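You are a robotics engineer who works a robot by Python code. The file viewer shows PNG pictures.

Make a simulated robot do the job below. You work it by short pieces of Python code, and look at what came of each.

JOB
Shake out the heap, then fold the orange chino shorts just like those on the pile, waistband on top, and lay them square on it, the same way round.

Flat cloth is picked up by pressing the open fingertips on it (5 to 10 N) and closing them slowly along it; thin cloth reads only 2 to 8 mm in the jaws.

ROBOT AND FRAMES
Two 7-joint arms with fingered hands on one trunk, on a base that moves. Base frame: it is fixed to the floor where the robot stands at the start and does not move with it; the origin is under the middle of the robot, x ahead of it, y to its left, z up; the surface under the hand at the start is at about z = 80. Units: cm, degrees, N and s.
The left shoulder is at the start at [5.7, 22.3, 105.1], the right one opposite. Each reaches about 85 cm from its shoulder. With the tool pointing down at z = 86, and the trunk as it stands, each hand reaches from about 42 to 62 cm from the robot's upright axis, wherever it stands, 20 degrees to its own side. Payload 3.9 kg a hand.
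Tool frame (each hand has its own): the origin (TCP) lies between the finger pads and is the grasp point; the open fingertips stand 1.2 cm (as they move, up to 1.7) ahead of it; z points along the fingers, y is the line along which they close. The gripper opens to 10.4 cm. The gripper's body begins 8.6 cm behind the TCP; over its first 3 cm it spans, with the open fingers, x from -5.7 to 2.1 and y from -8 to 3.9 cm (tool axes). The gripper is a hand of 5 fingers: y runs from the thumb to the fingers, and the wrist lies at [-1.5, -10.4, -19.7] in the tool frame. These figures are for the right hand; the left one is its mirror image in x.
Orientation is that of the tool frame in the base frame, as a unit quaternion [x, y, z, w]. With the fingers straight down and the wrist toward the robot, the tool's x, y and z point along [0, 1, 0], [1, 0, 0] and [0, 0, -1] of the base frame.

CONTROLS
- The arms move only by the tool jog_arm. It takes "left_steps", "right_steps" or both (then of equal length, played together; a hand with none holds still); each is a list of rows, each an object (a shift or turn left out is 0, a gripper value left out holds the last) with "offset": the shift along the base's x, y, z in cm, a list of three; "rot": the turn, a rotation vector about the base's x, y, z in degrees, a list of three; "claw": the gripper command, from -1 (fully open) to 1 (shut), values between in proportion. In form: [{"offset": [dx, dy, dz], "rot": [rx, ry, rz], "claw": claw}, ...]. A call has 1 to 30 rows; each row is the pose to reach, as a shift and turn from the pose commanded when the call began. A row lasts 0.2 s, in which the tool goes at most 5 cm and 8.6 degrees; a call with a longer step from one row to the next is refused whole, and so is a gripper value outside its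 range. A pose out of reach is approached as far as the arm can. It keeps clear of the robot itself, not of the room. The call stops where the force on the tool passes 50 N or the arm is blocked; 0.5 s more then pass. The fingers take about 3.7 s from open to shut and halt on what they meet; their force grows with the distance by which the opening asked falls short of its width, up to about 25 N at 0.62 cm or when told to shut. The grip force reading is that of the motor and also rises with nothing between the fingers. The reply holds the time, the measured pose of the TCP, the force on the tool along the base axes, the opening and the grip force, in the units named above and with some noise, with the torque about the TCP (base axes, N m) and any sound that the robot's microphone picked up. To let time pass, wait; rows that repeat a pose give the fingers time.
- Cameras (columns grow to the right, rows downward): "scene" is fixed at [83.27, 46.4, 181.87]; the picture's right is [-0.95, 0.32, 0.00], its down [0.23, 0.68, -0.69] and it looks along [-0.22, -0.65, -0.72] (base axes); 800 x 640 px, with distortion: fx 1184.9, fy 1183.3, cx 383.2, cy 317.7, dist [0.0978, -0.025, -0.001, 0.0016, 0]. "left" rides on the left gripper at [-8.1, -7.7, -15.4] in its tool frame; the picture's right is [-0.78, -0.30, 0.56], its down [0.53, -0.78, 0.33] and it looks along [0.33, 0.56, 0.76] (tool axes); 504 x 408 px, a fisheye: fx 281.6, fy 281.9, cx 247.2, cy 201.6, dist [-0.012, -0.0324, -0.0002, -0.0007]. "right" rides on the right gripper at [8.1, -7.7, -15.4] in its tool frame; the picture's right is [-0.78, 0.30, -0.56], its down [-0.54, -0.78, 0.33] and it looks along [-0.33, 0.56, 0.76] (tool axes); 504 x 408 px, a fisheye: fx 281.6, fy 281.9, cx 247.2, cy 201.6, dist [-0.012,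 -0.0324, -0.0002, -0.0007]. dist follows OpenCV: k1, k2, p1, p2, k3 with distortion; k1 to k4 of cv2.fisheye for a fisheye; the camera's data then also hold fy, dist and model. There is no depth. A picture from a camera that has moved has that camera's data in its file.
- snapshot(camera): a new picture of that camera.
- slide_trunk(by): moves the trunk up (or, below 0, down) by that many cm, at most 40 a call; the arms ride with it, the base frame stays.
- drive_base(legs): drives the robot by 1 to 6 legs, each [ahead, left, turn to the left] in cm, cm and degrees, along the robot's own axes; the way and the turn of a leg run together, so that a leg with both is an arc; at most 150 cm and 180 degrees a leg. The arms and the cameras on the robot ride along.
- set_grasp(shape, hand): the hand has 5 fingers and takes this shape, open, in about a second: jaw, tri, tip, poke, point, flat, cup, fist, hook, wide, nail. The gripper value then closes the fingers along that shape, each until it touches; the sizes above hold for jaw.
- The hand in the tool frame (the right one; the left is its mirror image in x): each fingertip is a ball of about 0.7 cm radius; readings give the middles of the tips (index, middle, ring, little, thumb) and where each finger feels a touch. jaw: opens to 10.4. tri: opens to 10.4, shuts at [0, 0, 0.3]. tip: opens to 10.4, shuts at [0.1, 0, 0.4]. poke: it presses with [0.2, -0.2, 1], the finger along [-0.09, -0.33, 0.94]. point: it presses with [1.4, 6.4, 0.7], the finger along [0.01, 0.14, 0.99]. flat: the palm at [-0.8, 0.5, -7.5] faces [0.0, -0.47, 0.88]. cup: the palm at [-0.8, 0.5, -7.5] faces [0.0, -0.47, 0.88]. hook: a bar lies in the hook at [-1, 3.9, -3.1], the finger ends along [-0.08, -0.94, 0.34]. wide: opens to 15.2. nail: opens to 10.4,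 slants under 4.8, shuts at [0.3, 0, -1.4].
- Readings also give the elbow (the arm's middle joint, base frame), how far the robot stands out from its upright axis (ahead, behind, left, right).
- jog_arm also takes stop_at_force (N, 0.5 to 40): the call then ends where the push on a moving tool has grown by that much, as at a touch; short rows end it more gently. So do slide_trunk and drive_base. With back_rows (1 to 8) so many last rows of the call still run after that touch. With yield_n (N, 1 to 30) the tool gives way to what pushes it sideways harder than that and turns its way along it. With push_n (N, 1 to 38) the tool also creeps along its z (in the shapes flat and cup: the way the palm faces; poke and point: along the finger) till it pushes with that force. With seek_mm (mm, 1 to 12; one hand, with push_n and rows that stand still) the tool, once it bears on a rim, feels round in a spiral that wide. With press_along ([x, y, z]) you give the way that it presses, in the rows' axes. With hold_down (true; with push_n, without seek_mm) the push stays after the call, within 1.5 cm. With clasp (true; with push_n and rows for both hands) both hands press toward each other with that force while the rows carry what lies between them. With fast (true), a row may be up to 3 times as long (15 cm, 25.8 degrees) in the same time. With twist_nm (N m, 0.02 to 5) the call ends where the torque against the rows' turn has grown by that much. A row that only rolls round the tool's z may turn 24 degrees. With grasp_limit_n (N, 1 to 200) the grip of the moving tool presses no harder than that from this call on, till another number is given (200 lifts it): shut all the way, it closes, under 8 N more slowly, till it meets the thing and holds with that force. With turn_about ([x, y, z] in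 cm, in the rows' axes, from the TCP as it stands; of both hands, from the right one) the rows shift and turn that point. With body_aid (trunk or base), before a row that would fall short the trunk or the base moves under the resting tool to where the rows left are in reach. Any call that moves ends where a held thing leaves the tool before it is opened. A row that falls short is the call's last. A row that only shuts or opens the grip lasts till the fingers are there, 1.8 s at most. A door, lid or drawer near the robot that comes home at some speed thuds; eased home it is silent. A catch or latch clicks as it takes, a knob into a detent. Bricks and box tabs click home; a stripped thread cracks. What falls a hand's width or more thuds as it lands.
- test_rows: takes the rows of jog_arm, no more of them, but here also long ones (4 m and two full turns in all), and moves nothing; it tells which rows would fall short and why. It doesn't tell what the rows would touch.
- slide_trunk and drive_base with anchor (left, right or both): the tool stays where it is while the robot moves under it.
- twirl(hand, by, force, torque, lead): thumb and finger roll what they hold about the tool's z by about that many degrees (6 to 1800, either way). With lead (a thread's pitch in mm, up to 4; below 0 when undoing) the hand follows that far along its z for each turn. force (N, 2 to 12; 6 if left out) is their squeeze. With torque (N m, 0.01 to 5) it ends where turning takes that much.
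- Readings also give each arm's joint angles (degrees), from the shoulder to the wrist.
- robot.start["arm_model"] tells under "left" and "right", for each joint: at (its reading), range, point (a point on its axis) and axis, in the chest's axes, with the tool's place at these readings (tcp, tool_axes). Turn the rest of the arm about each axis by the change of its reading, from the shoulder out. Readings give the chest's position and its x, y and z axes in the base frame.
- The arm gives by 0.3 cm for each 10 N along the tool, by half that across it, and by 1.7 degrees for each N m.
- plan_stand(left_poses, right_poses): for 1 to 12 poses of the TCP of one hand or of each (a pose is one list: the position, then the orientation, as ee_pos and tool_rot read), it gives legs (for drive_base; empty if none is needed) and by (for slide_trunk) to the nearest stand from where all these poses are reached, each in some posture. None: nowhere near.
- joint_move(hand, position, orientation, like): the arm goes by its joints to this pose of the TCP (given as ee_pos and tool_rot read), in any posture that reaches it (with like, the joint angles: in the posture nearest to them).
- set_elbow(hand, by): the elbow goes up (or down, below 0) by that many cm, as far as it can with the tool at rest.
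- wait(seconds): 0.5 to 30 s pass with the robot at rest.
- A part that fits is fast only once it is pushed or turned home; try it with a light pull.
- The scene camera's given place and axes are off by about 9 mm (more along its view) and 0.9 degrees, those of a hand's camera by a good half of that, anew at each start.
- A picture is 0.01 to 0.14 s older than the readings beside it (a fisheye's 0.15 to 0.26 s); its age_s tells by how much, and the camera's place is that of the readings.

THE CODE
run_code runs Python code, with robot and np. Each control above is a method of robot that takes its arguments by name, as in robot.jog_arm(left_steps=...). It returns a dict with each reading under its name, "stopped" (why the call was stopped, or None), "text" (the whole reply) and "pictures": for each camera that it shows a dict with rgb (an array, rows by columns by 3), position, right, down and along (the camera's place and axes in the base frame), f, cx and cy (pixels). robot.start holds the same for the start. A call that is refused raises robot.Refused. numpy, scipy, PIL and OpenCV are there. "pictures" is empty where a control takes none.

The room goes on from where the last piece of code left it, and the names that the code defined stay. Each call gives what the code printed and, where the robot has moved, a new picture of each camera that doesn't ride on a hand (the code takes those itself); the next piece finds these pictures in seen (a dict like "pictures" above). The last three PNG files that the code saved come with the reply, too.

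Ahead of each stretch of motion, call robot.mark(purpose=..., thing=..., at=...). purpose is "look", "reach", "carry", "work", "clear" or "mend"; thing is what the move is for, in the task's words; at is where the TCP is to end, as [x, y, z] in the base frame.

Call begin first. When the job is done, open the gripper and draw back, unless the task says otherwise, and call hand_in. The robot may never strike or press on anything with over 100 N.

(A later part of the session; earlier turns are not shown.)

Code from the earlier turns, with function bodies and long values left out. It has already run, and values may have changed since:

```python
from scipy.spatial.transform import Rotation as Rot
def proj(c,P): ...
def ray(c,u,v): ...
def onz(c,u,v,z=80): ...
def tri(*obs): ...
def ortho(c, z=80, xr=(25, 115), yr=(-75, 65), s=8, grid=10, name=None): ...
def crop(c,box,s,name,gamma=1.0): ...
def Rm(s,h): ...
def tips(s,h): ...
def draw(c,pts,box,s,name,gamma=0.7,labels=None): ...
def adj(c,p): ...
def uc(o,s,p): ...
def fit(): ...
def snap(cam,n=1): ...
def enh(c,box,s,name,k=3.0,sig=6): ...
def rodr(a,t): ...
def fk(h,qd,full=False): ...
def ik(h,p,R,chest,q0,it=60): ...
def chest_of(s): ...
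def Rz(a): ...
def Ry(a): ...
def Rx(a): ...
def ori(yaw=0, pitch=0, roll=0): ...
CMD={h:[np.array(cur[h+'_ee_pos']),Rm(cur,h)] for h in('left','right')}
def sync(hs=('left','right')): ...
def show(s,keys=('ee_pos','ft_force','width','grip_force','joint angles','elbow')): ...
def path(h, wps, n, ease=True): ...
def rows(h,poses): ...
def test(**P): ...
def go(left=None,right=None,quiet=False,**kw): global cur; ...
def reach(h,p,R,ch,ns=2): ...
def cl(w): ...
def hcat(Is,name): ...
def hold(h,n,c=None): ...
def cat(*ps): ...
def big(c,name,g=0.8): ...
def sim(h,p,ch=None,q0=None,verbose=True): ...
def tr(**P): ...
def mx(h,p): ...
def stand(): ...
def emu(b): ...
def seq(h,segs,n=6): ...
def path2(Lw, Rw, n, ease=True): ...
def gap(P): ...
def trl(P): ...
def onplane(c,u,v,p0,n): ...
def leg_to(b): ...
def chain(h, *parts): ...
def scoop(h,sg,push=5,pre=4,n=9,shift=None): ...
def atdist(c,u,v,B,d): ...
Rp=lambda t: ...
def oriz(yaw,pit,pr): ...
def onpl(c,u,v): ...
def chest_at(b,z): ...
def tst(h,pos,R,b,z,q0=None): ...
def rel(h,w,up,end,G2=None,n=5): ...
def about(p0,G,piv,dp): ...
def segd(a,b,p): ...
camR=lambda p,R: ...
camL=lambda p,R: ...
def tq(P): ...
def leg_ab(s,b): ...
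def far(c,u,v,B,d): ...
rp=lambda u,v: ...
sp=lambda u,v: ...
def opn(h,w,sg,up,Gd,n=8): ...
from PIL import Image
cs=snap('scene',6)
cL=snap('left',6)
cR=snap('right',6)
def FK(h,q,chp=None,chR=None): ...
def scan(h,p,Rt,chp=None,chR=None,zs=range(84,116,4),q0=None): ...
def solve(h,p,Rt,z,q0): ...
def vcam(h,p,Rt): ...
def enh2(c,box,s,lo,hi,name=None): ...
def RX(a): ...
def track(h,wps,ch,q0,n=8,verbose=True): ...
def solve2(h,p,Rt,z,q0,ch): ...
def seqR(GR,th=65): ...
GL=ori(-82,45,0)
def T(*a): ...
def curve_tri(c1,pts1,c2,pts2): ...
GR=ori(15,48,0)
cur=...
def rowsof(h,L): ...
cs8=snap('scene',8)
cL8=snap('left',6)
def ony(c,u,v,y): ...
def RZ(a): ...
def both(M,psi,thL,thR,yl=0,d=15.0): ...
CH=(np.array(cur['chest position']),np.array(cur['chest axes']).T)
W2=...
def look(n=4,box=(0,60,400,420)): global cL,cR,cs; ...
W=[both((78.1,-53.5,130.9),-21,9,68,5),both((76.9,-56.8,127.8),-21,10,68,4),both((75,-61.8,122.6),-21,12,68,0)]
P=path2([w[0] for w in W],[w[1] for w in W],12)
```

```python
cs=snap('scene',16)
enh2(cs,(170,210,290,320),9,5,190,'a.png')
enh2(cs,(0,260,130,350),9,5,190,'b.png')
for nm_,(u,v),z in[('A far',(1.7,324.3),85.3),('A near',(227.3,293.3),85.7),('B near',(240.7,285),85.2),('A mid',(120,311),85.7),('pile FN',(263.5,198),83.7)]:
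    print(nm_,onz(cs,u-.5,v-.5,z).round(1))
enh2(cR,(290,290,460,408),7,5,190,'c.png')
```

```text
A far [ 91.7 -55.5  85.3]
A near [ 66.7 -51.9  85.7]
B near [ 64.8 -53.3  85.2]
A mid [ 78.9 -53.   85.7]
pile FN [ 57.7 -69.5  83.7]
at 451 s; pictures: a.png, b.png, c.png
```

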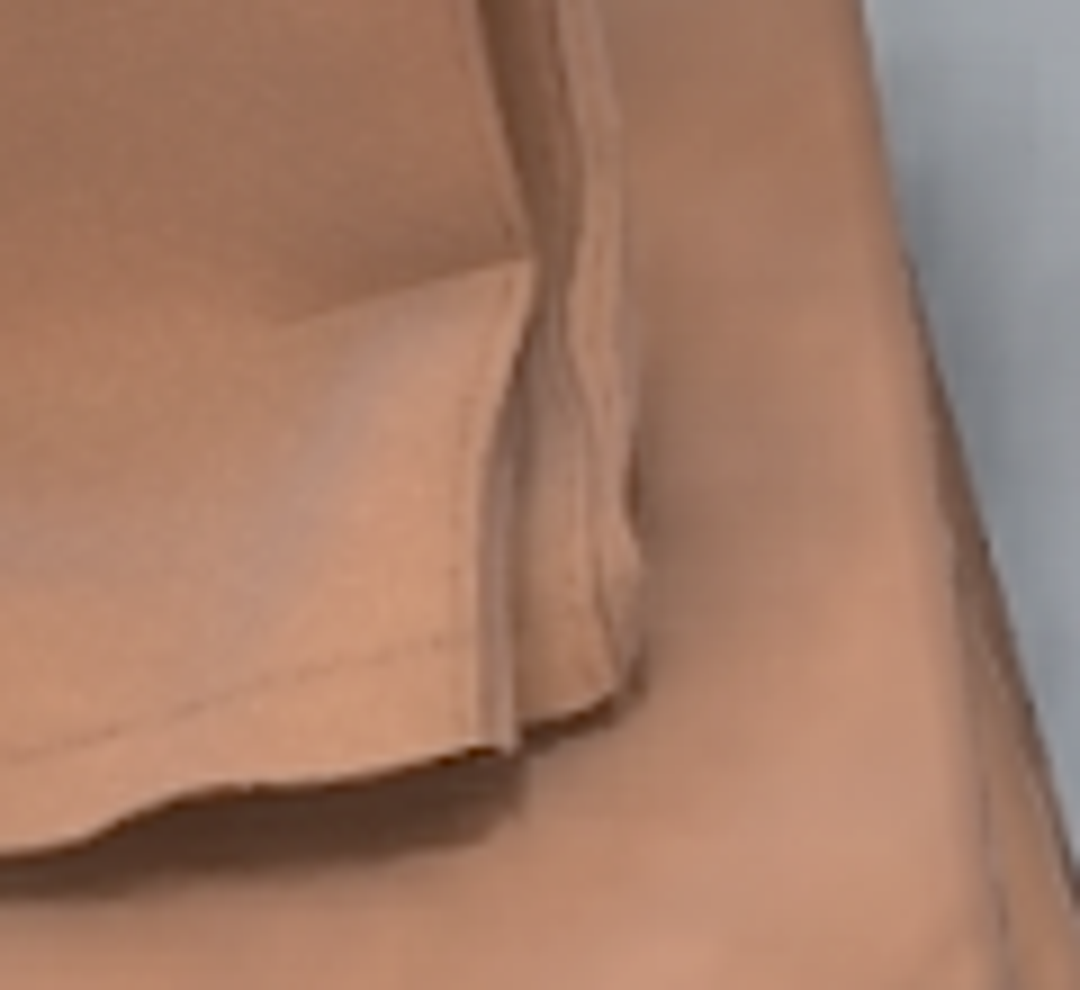

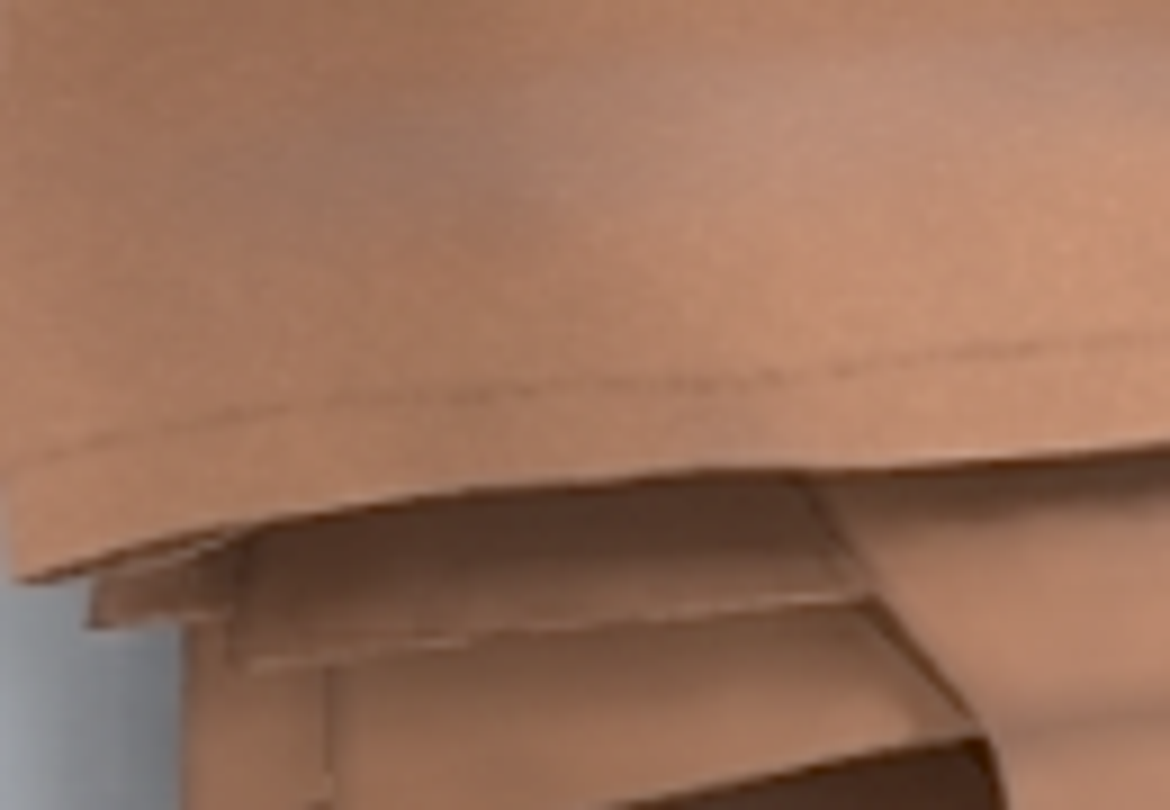

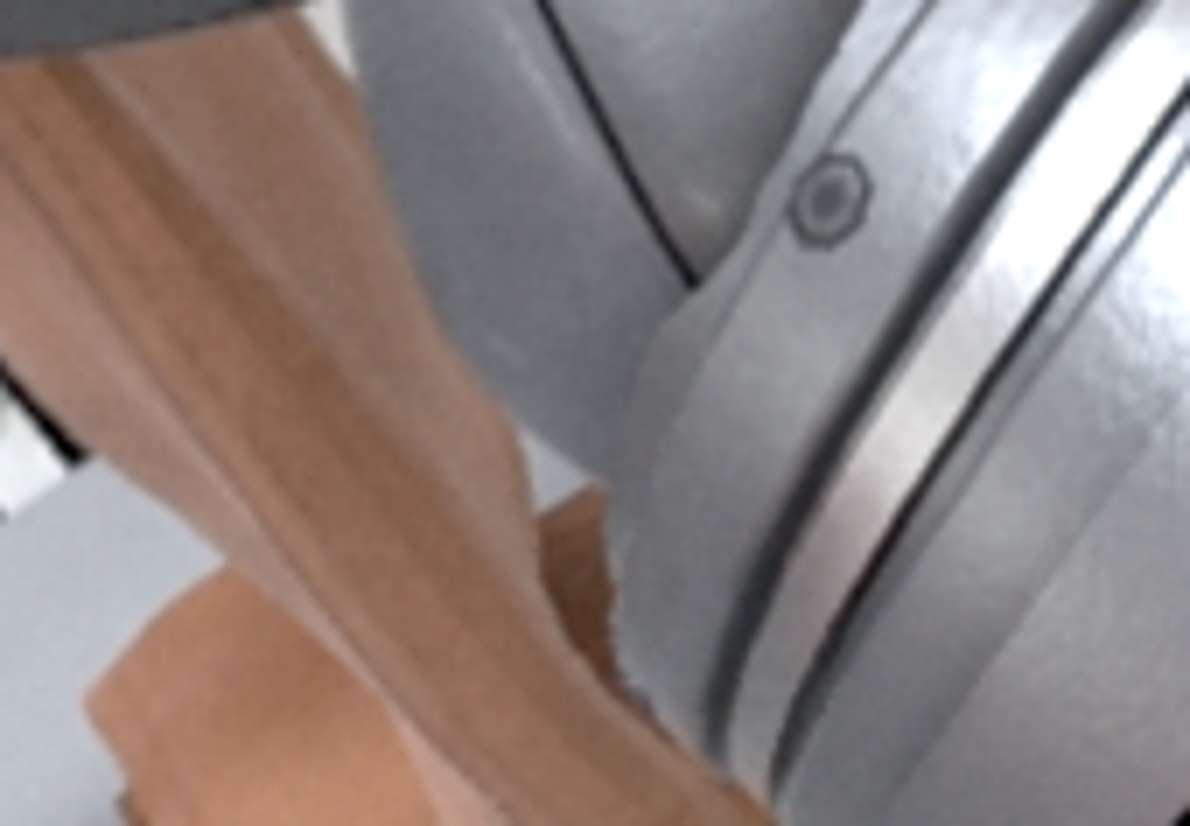

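```python
W=[both((72.3,-67.3,117.2),-19,13,66,0),both((68.8,-71.8,111.5),-15,13,62,0),both((67.8,-65.6,106.8),-13.5,10,48,-2),both((69,-57,99.8),-13.5,5,28,-3),both((70.3,-50.6,92.5),-13.5,1,8,-3),both((70.7,-48.4,89.3),-13.5,0,0,-3)]
P=path2([w[0] for w in W],[w[1] for w in W],26)
print(tq(P),mx('left',P['left']),mx('right',P['right']))
CH=(np.array(cur['chest position']),np.array(cur['chest axes']).T)
track('left',[w[0] for w in W],CH,cur['left_joint angles']);track('right',[w[1] for w in W],CH,cur['right_joint angles']);
```

```text
OK (np.float64(3.144581513024041), np.float64(1.200841146293229)) (np.float64(3.0076324418492137), np.float64(4.710143982108794))
  left [ 79. -70. 117.] [ 127.   12. -117.   42.  -16.   39.  134.] err 0.0 el [ 60. -27. 123.] wr [ 78. -50. 128.] min el y,z -27 123
  left [ 76. -74. 112.] [ 125.   10. -119.   52.  -16.   27.  136.] err 0.0 el [ 60. -28. 122.] wr [ 75. -54. 123.] min el y,z -28 122
  left [ 75. -67. 107.] [ 123.   26. -116.   74.  -18.   17.  129.] err 0.0 el [ 63. -20. 120.] wr [ 74. -47. 117.] min el y,z -27 120
  left [ 76. -59. 100.] [ 107.   45. -103.   87.  -20.   15.  114.] err 0.0 el [ 64. -10. 111.] wr [ 76. -38. 108.] min el y,z -18 111
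  left [ 78. -52.  92.] [ 85.  54. -85.  89. -17.  21.  96.] err 0.0 el [ 62.  -5. 103.] wr [ 77. -31.  99.] min el y,z -9 103
  left [ 78. -50.  89.] [ 76.  56. -79.  87. -14.  24.  88.] err 0.0 el [ 61.  -4. 101.] wr [ 78. -29.  96.] min el y,z -5 101
  right [ 65. -65. 117.] [ 97.  46. -79. 119.  -2. -46. 152.] err 0.0 el [ 21. -87. 108.] wr [ 43. -68. 113.] min el y,z -87 108
  right [ 62. -70. 112.] [ 87.  59. -77. 120. -14. -29. 158.] err 0.0 el [ 13. -89. 105.] wr [ 40. -75. 108.] min el y,z -89 105
  right [ 61. -64. 107.] [ 89.  56. -85. 127. -17. -36. 145.] err 0.0 el [ 15. -88. 105.] wr [ 39. -70. 105.] min el y,z -89 105
  right [ 62. -55. 100.] [ 91.  41. -96. 129. -18. -52. 126.] err 0.0 el [ 23. -86. 104.] wr [ 40. -61. 101.] min el y,z -88 104
  right [ 63. -49.  92.] [  91.   25. -106.  124.  -18.  -64.  109.] err 0.0 el [ 31. -81. 104.] wr [ 42. -54.  97.] min el y,z -86 104
  right [ 63. -47.  89.] [  90.   18. -109.  121.  -18.  -69.  104.] err 0.0 el [ 34. -79. 103.] wr [ 42. -51.  95.] min el y,z -81 103
at 451 s; pictures: scene
```

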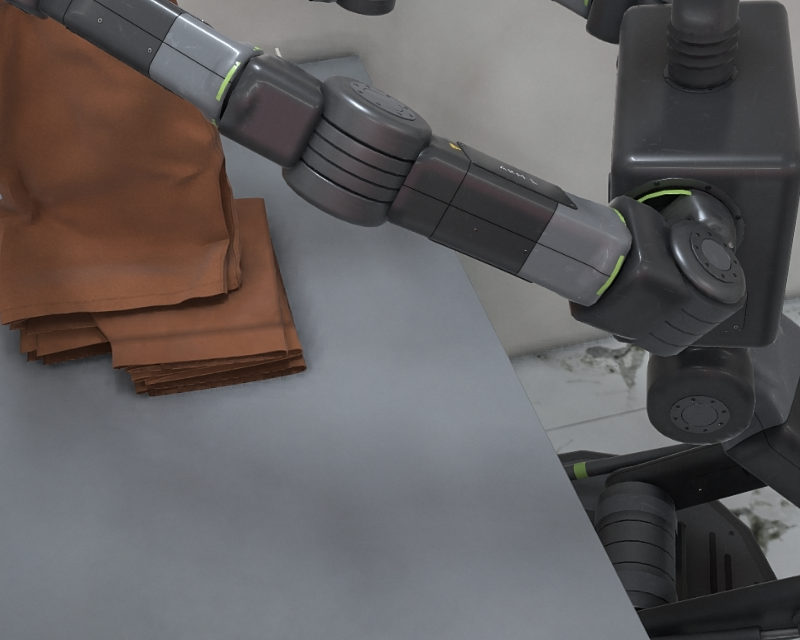

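```python
P=path2([w[0] for w in W[:2]],[w[1] for w in W[:2]],10)
robot.mark(purpose='work',thing='legs of the orange chino shorts',at=W[1][0][0].round(1).tolist())
go(**P)
look(box=(0,60,400,420))
```

```text
stopped: None t 454.2
left {'ee_pos': [76.07, -73.75, 111.49], 'ft_force': [-0.9, 0.4, -0.1], 'width': 0.0, 'grip_force': 25.4, 'joint angles': [125.4, 10.8, -118.9, 53.1, -17.0, 26.2, 136.8], 'elbow': [59.7, -27.6, 121.9]}
right {'ee_pos': [61.58, -69.83, 111.55], 'ft_force': [1.5, -1.1, -1.2], 'width': 0.48, 'grip_force': 25.5, 'joint angles': [81.4, 57.5, -69.8, 120.6, -9.1, -28.9, 149.7], 'elbow': [13.5, -88.5, 103.0]}
[16.68, -34.4, -29.2] [17.85, -34.99, 108.13] [-19.8, 19.3]
at 455 s; pictures: scene, a.png, b.png
```

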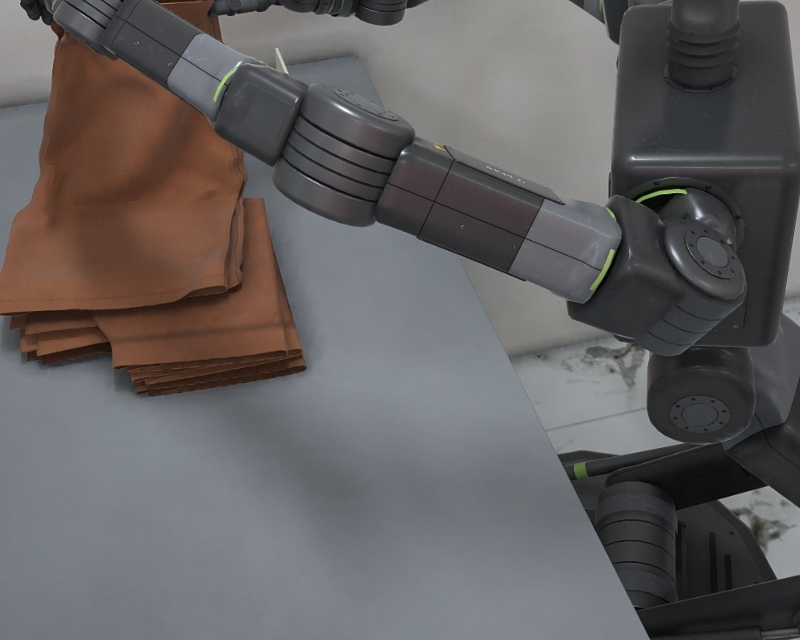

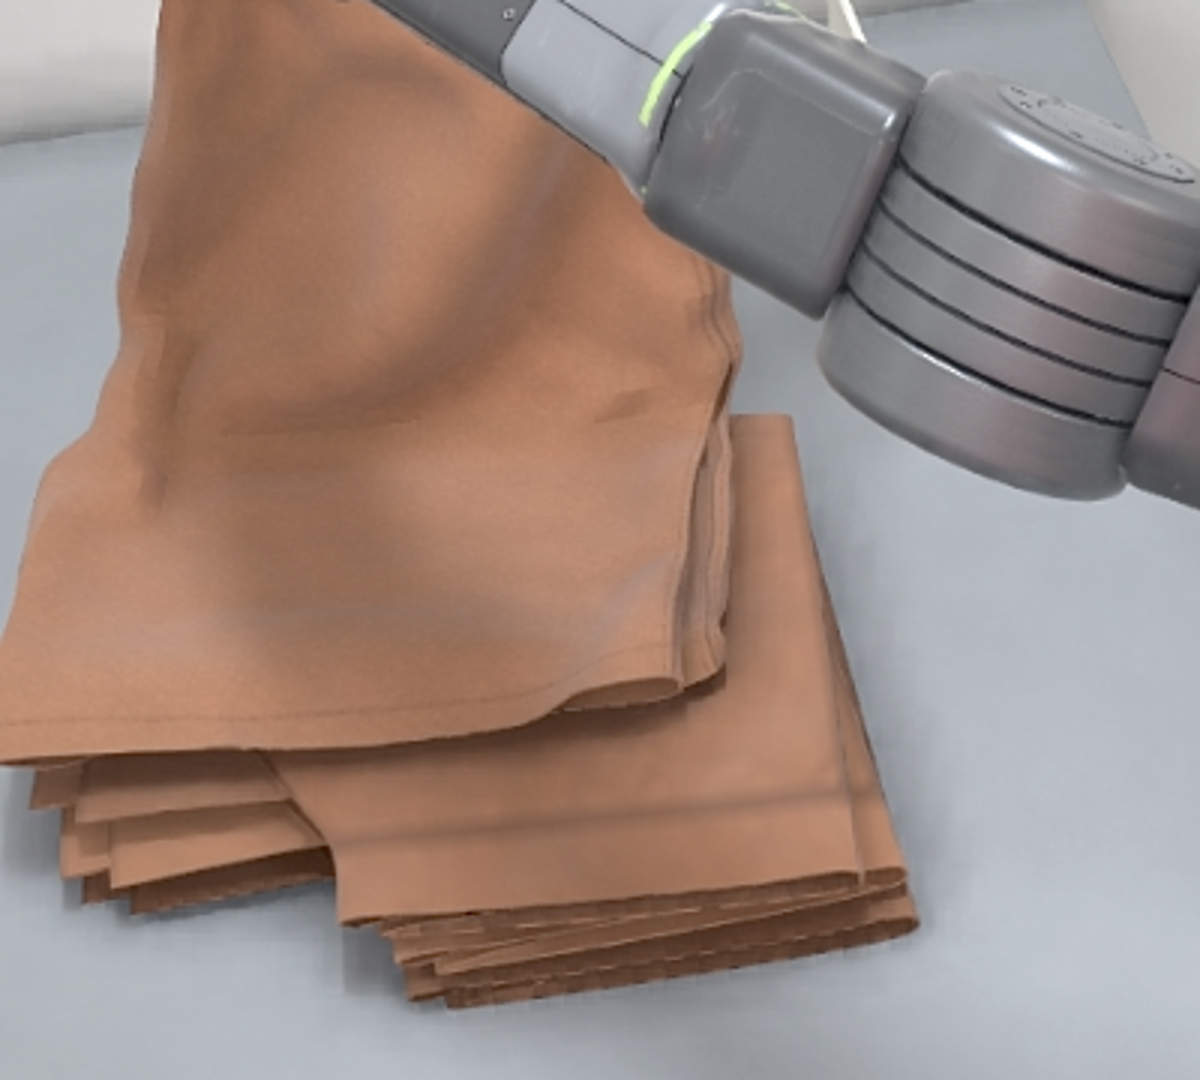

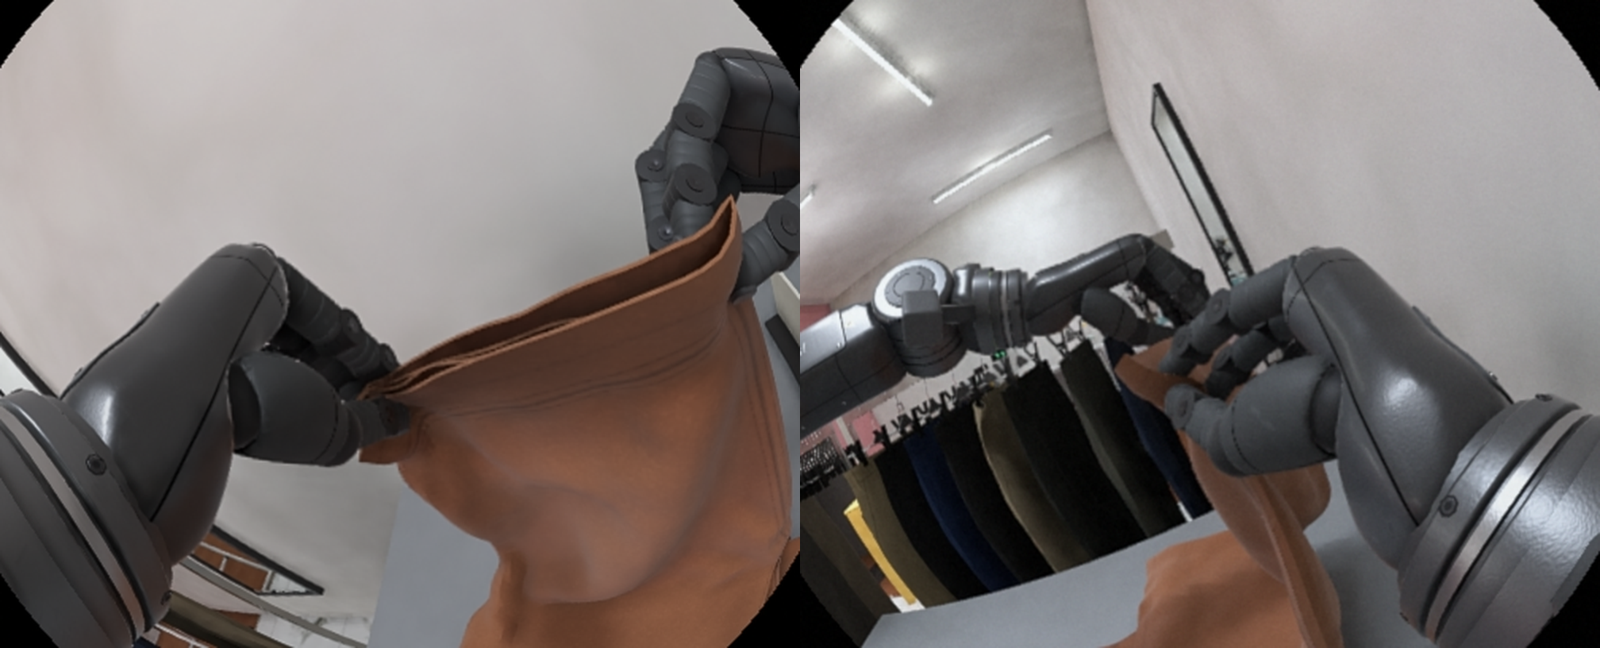

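```python
P=path2([w[0] for w in W[2:]],[w[1] for w in W[2:]],18)
print(tq(P),mx('right',P['right']))
robot.mark(purpose='work',thing='waistband of the orange chino shorts',at=W[-1][0][0].round(1).tolist())
go(**P)
look(8,box=(0,120,400,420))
```

```text
OK (np.float64(2.5717350635422314), np.float64(4.631614957723154))
stopped: None t 459.5
left {'ee_pos': [78.03, -50.2, 89.24], 'ft_force': [-1.5, 0.9, -0.1], 'width': 0.0, 'grip_force': 25.0, 'joint angles': [76.5, 55.8, -80.3, 87.7, -13.2, 23.5, 88.0], 'elbow': [61.1, -3.7, 100.9]}
right {'ee_pos': [63.48, -46.48, 89.37], 'ft_force': [1.9, -1.7, -0.1], 'width': 0.49, 'grip_force': 25.3, 'joint angles': [85.0, 19.4, -104.2, 120.7, -18.7, -67.4, 98.2], 'elbow': [32.61, -79.0, 100.4]}
[16.68, -34.4, -29.2] [17.88, -34.73, 108.25] [-19.8, 19.3]
at 460 s; pictures: scene, a.png, b.png
```

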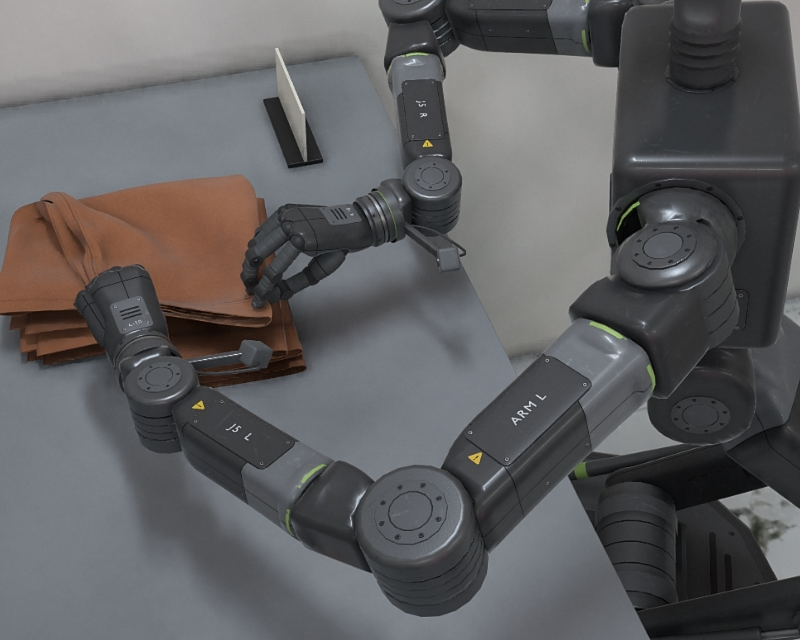

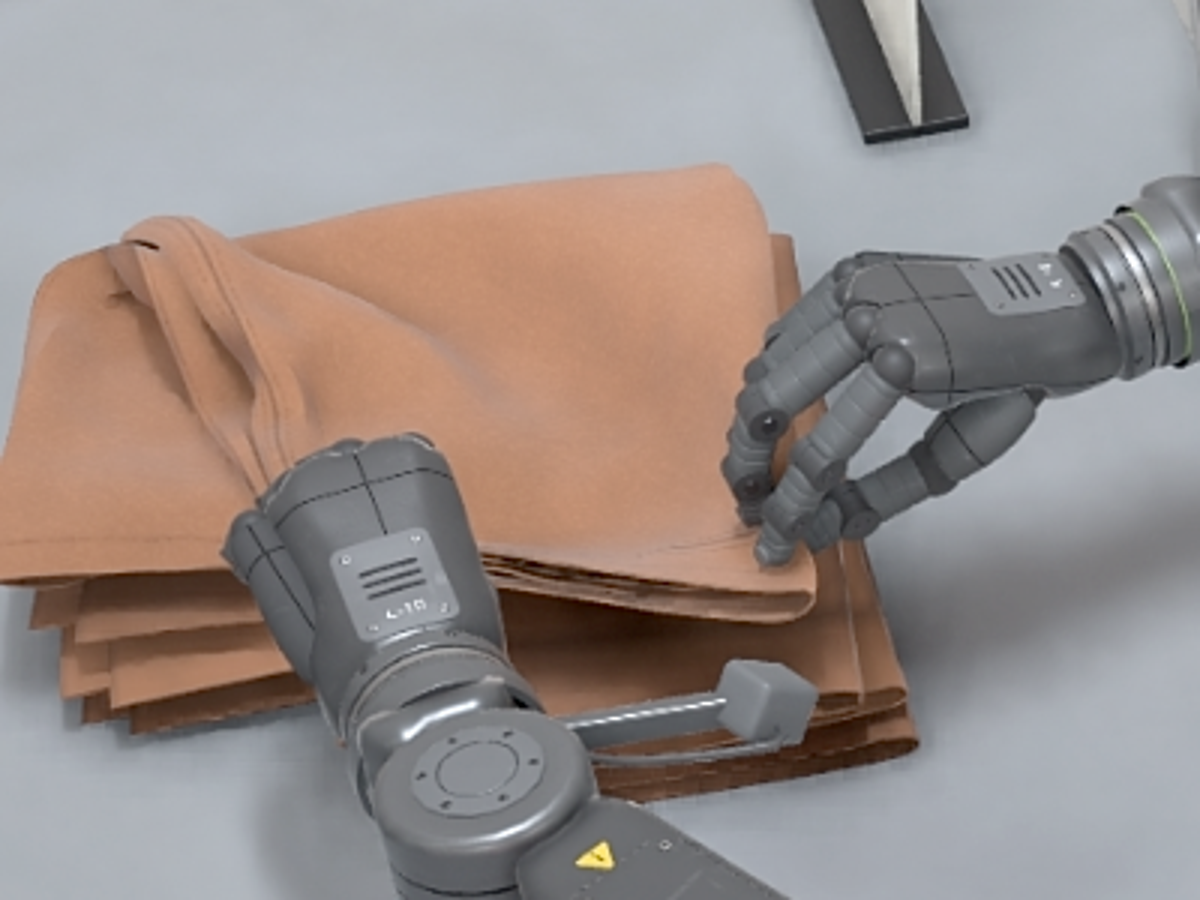

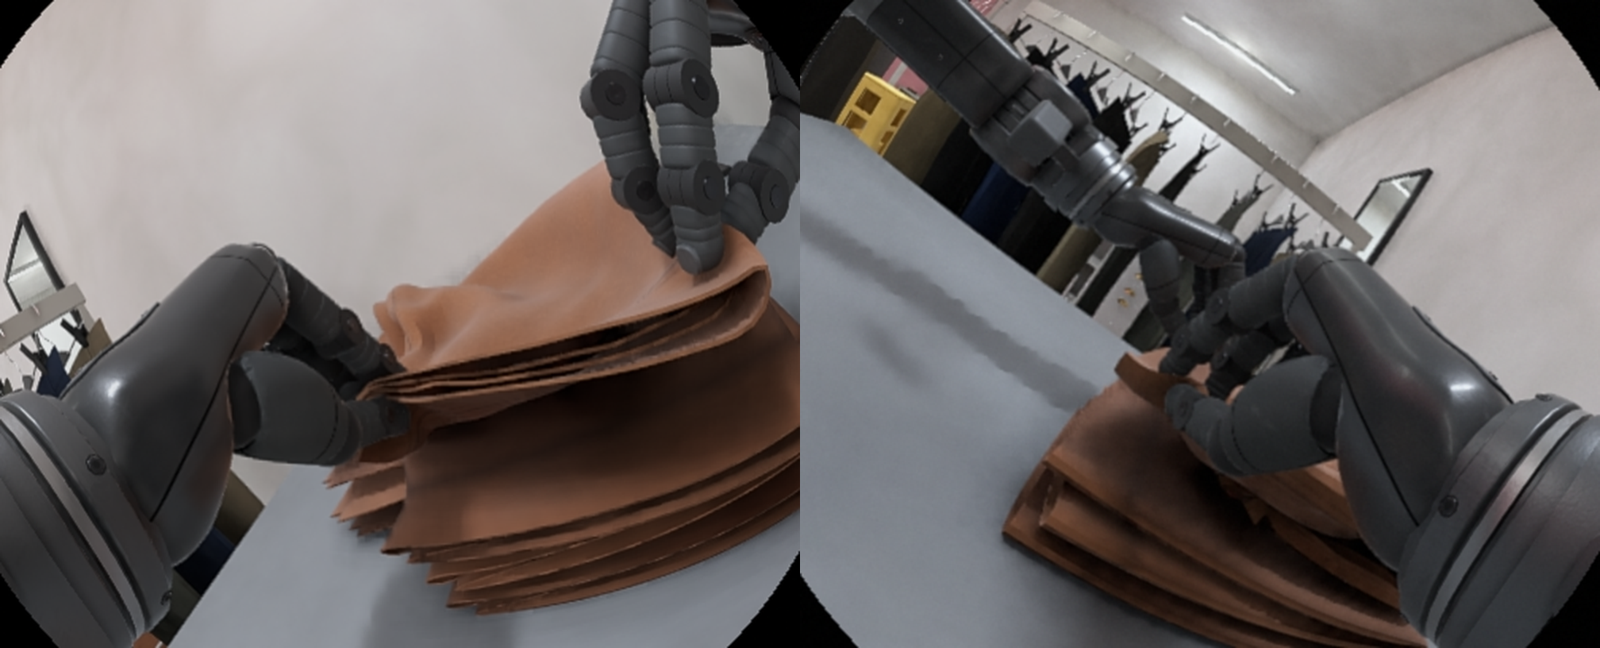

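```python
cs=snap('scene',12);cL=snap('left',12);cR=snap('right',12)
for nm_,(x,y),zs in[('fold near',(725,167),(86.5,87.5,88.5)),('fold mid',(450,192),(86.5,87.5)),('fold far leg',(50,272),(85.5,86.5)),('fold far top',(160,217),(88,89)),('waist near',(815,598),(88.5,89.5))]:
    print(nm_,[onz(cs,x/3-.5,120+y/3-.5,z).round(1) for z in zs])
k=504/800
print('waist nose',T((cs,815/3,120+598/3),(cL,770*k,275*k),(cR,(1118-800)*k,366*k)))
print('pile WN',T((cs,862/3,120+695/3),(cR,(1048-800)*k,450*k)))
print('pile WF',T((cs8,340/3,1102/3),(cL,383*k,551*k)))
Image.fromarray(cL['rgb'].astype(np.uint8)).crop((180,80,504,408)).resize((1296,1312),Image.LANCZOS).save('a.png')
enh2(cR,(110,190,380,408),5,0,170,'b.png')
enh2(cs,(0,170,150,340),7,5,190,'c.png')
```

```text
fold near [array([ 59.9, -71.3,  86.5]), array([ 60.1, -70.1,  87.5]), array([ 60.4, -68.9,  88.5])]
fold mid [array([ 71.2, -73.3,  86.5]), array([ 71.3, -72.1,  87.5])]
fold far leg [array([ 87.6, -74.6,  85.5]), array([ 87.5, -73.3,  86.5])]
fold far top [array([ 82.8, -73.5,  88. ]), array([ 82.8, -72.3,  89. ])]
waist near [array([ 63.6, -43.5,  88.5]), array([ 63.8, -42.6,  89.5])]
waist nose (array([ 63.8, -43.1,  89.1]), [0.15, 0.25, 0.12])
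pile WN (array([ 62.4, -42.3,  84.2]), [0.15, 0.15])
pile WF (array([ 81.1, -46.5,  84.1]), [0.19, 0.19])
at 460 s; pictures: a.png, b.png, c.png
```

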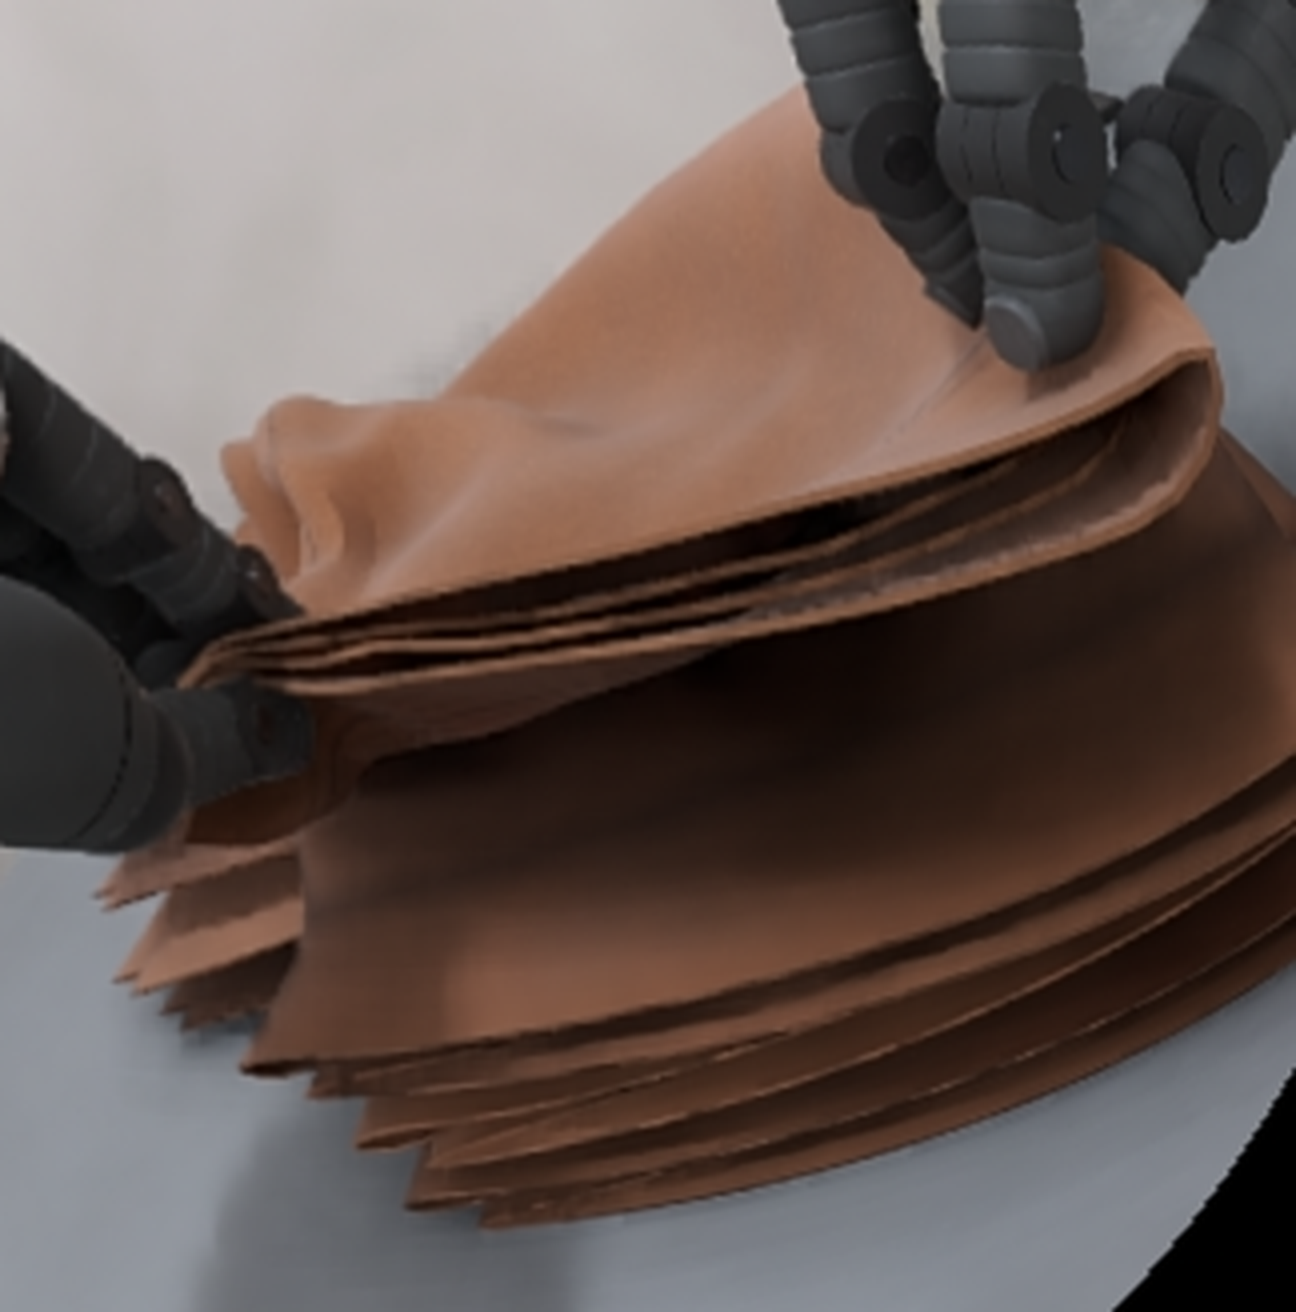

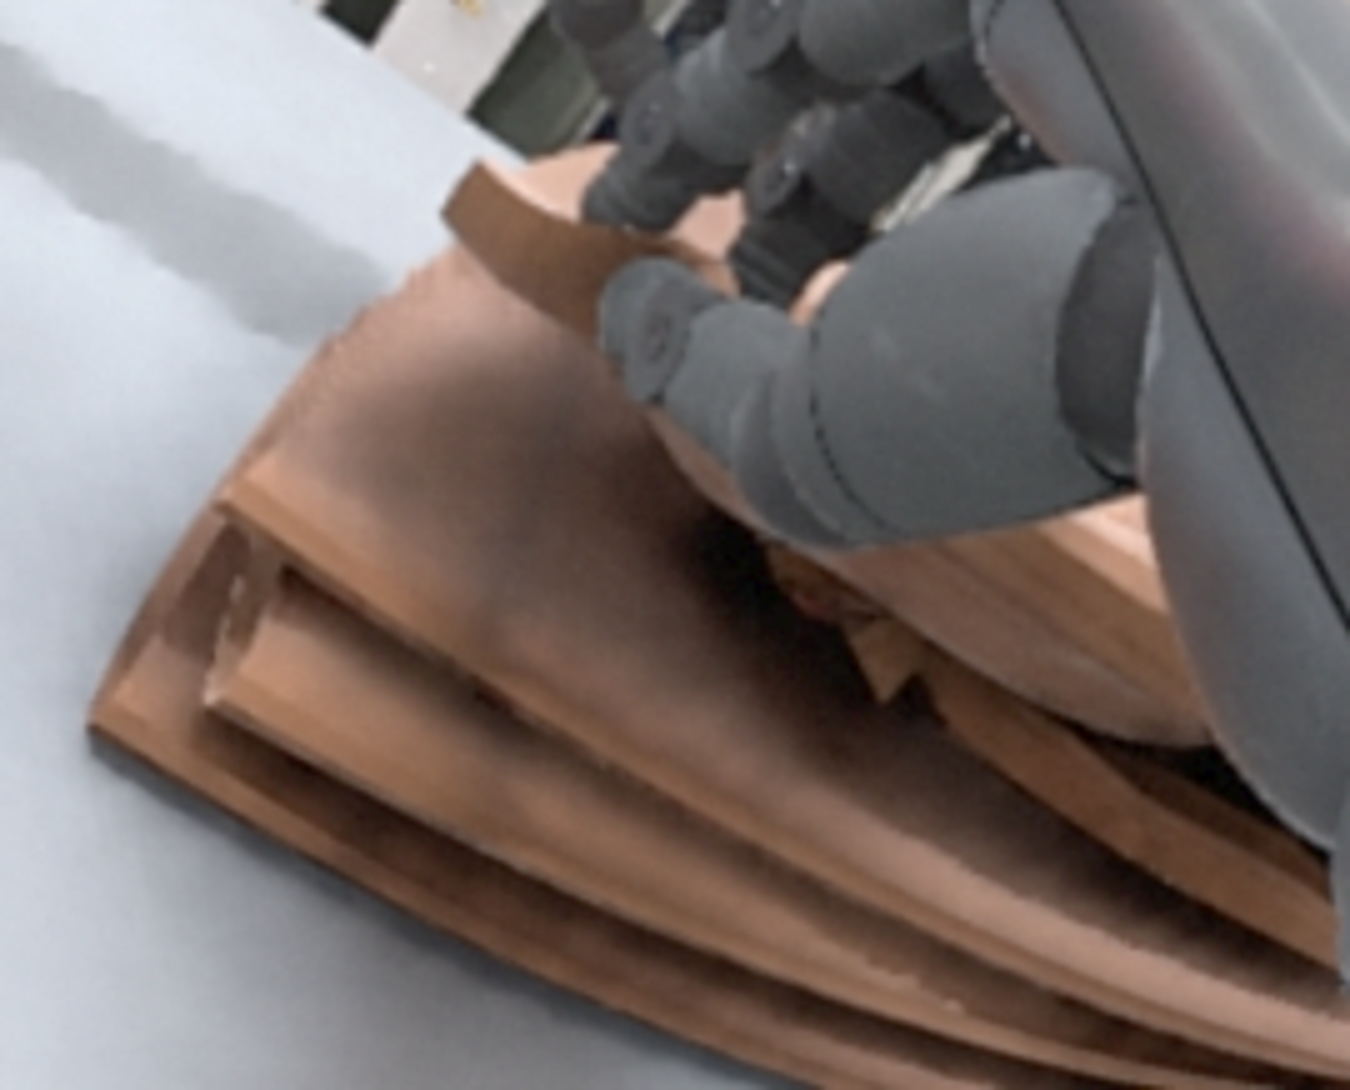

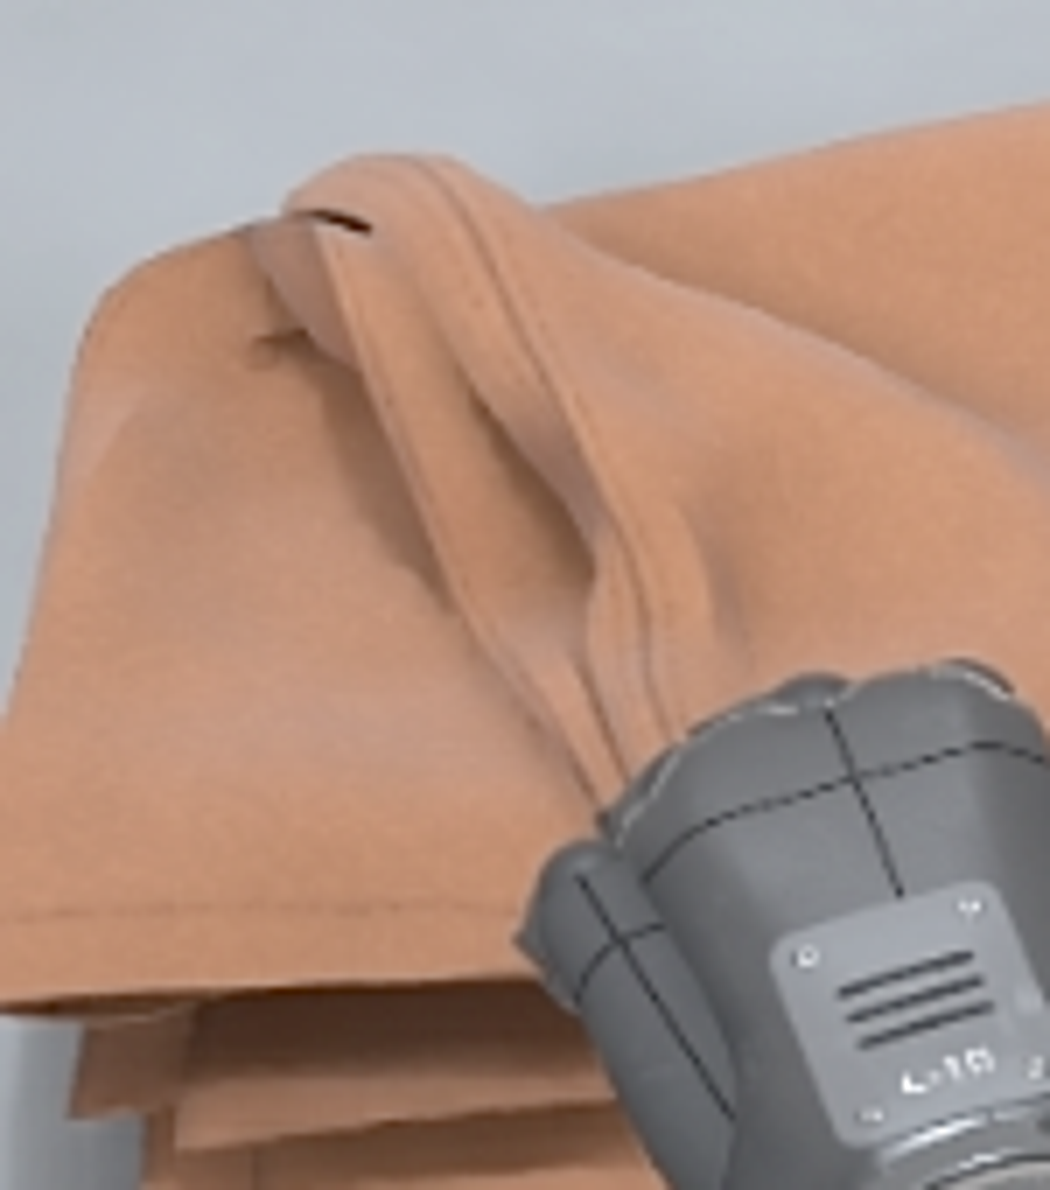

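```python
RLc=CMD['left'][1];RRc=CMD['right'][1]
pl0=np.array([77.6,-49.5,87.3]);pr0=np.array([63.0,-46.0,87.1])
P=path2([(pl0,RLc,1.0)],[(pr0,RRc,1.0)],4)
yL=RLc[:,1];yR=RRc[:,1]
# open with the thumbs staying where they are
n=7
for i in range(1,n+1):
    w=3.0*i/n;s2=max(0,i-1)/(n-1)
    P['left'].append((pl0+yL*1.5*s2+[0,0.4*s2,0],RLc,cl(w)))
    P['right'].append((pr0+yR*1.25*s2+[-0.9*s2,0,0],RRc,cl(0.5+w)))
pl1=P['left'][-1][0];pr1=P['right'][-1][0]
for i,s_ in enumerate([0.05,0.18,0.38,0.6,0.8,0.94,1.0]):
    P['left'].append((pl1+np.array([1.3,7.5,0.3])*s_,RLc,cl(3.0+1.5*s_)))
    P['right'].append((pr1+np.array([-7.5,-1.5,3.5])*s_,RRc,cl(3.5+1.0*s_)))
print(pl1.round(1),pr1.round(1),tq(P))
robot.mark(purpose='carry',thing='waistband of the orange chino shorts',at=pl0.tolist())
go(left=P['left'][:4],right=P['right'][:4],quiet=True)
print(cur['left_ft_force'],cur['right_ft_force'],cur.get('left_touch'),cur.get('right_touch'))
robot.mark(purpose='clear',thing='orange chino shorts',at=P['left'][-1][0].round(1).tolist())
go(left=P['left'][4:],right=P['right'][4:])
look(8,box=(0,120,400,420))
```

```text
[ 77.7 -50.2  88.4] [ 62.9 -45.9  88. ] OK
[-1.6, 1.4, 0.4] [2.2, -1.9, -0.2] None None
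stopped: None t 466.0
left {'ee_pos': [79.03, -42.72, 88.64], 'ft_force': [-0.5, 0.1, 0.1], 'width': 4.48, 'grip_force': 0.0, 'joint angles': [71.6, 64.6, -76.1, 88.0, -10.1, 32.1, 83.9], 'elbow': [58.6, 0.9, 101.2]}
right {'ee_pos': [55.42, -47.31, 91.57], 'ft_force': [0.5, -0.1, -0.2], 'width': 4.46, 'grip_force': 0.1, 'joint angles': [85.6, 25.6, -106.0, 138.1, -19.6, -78.1, 94.9], 'elbow': [30.0, -81.5, 100.8]}
[16.68, -34.4, -29.2] [17.86, -34.71, 108.15] [-19.8, 19.3]
at 466 s; pictures: scene, a.png, b.png
```

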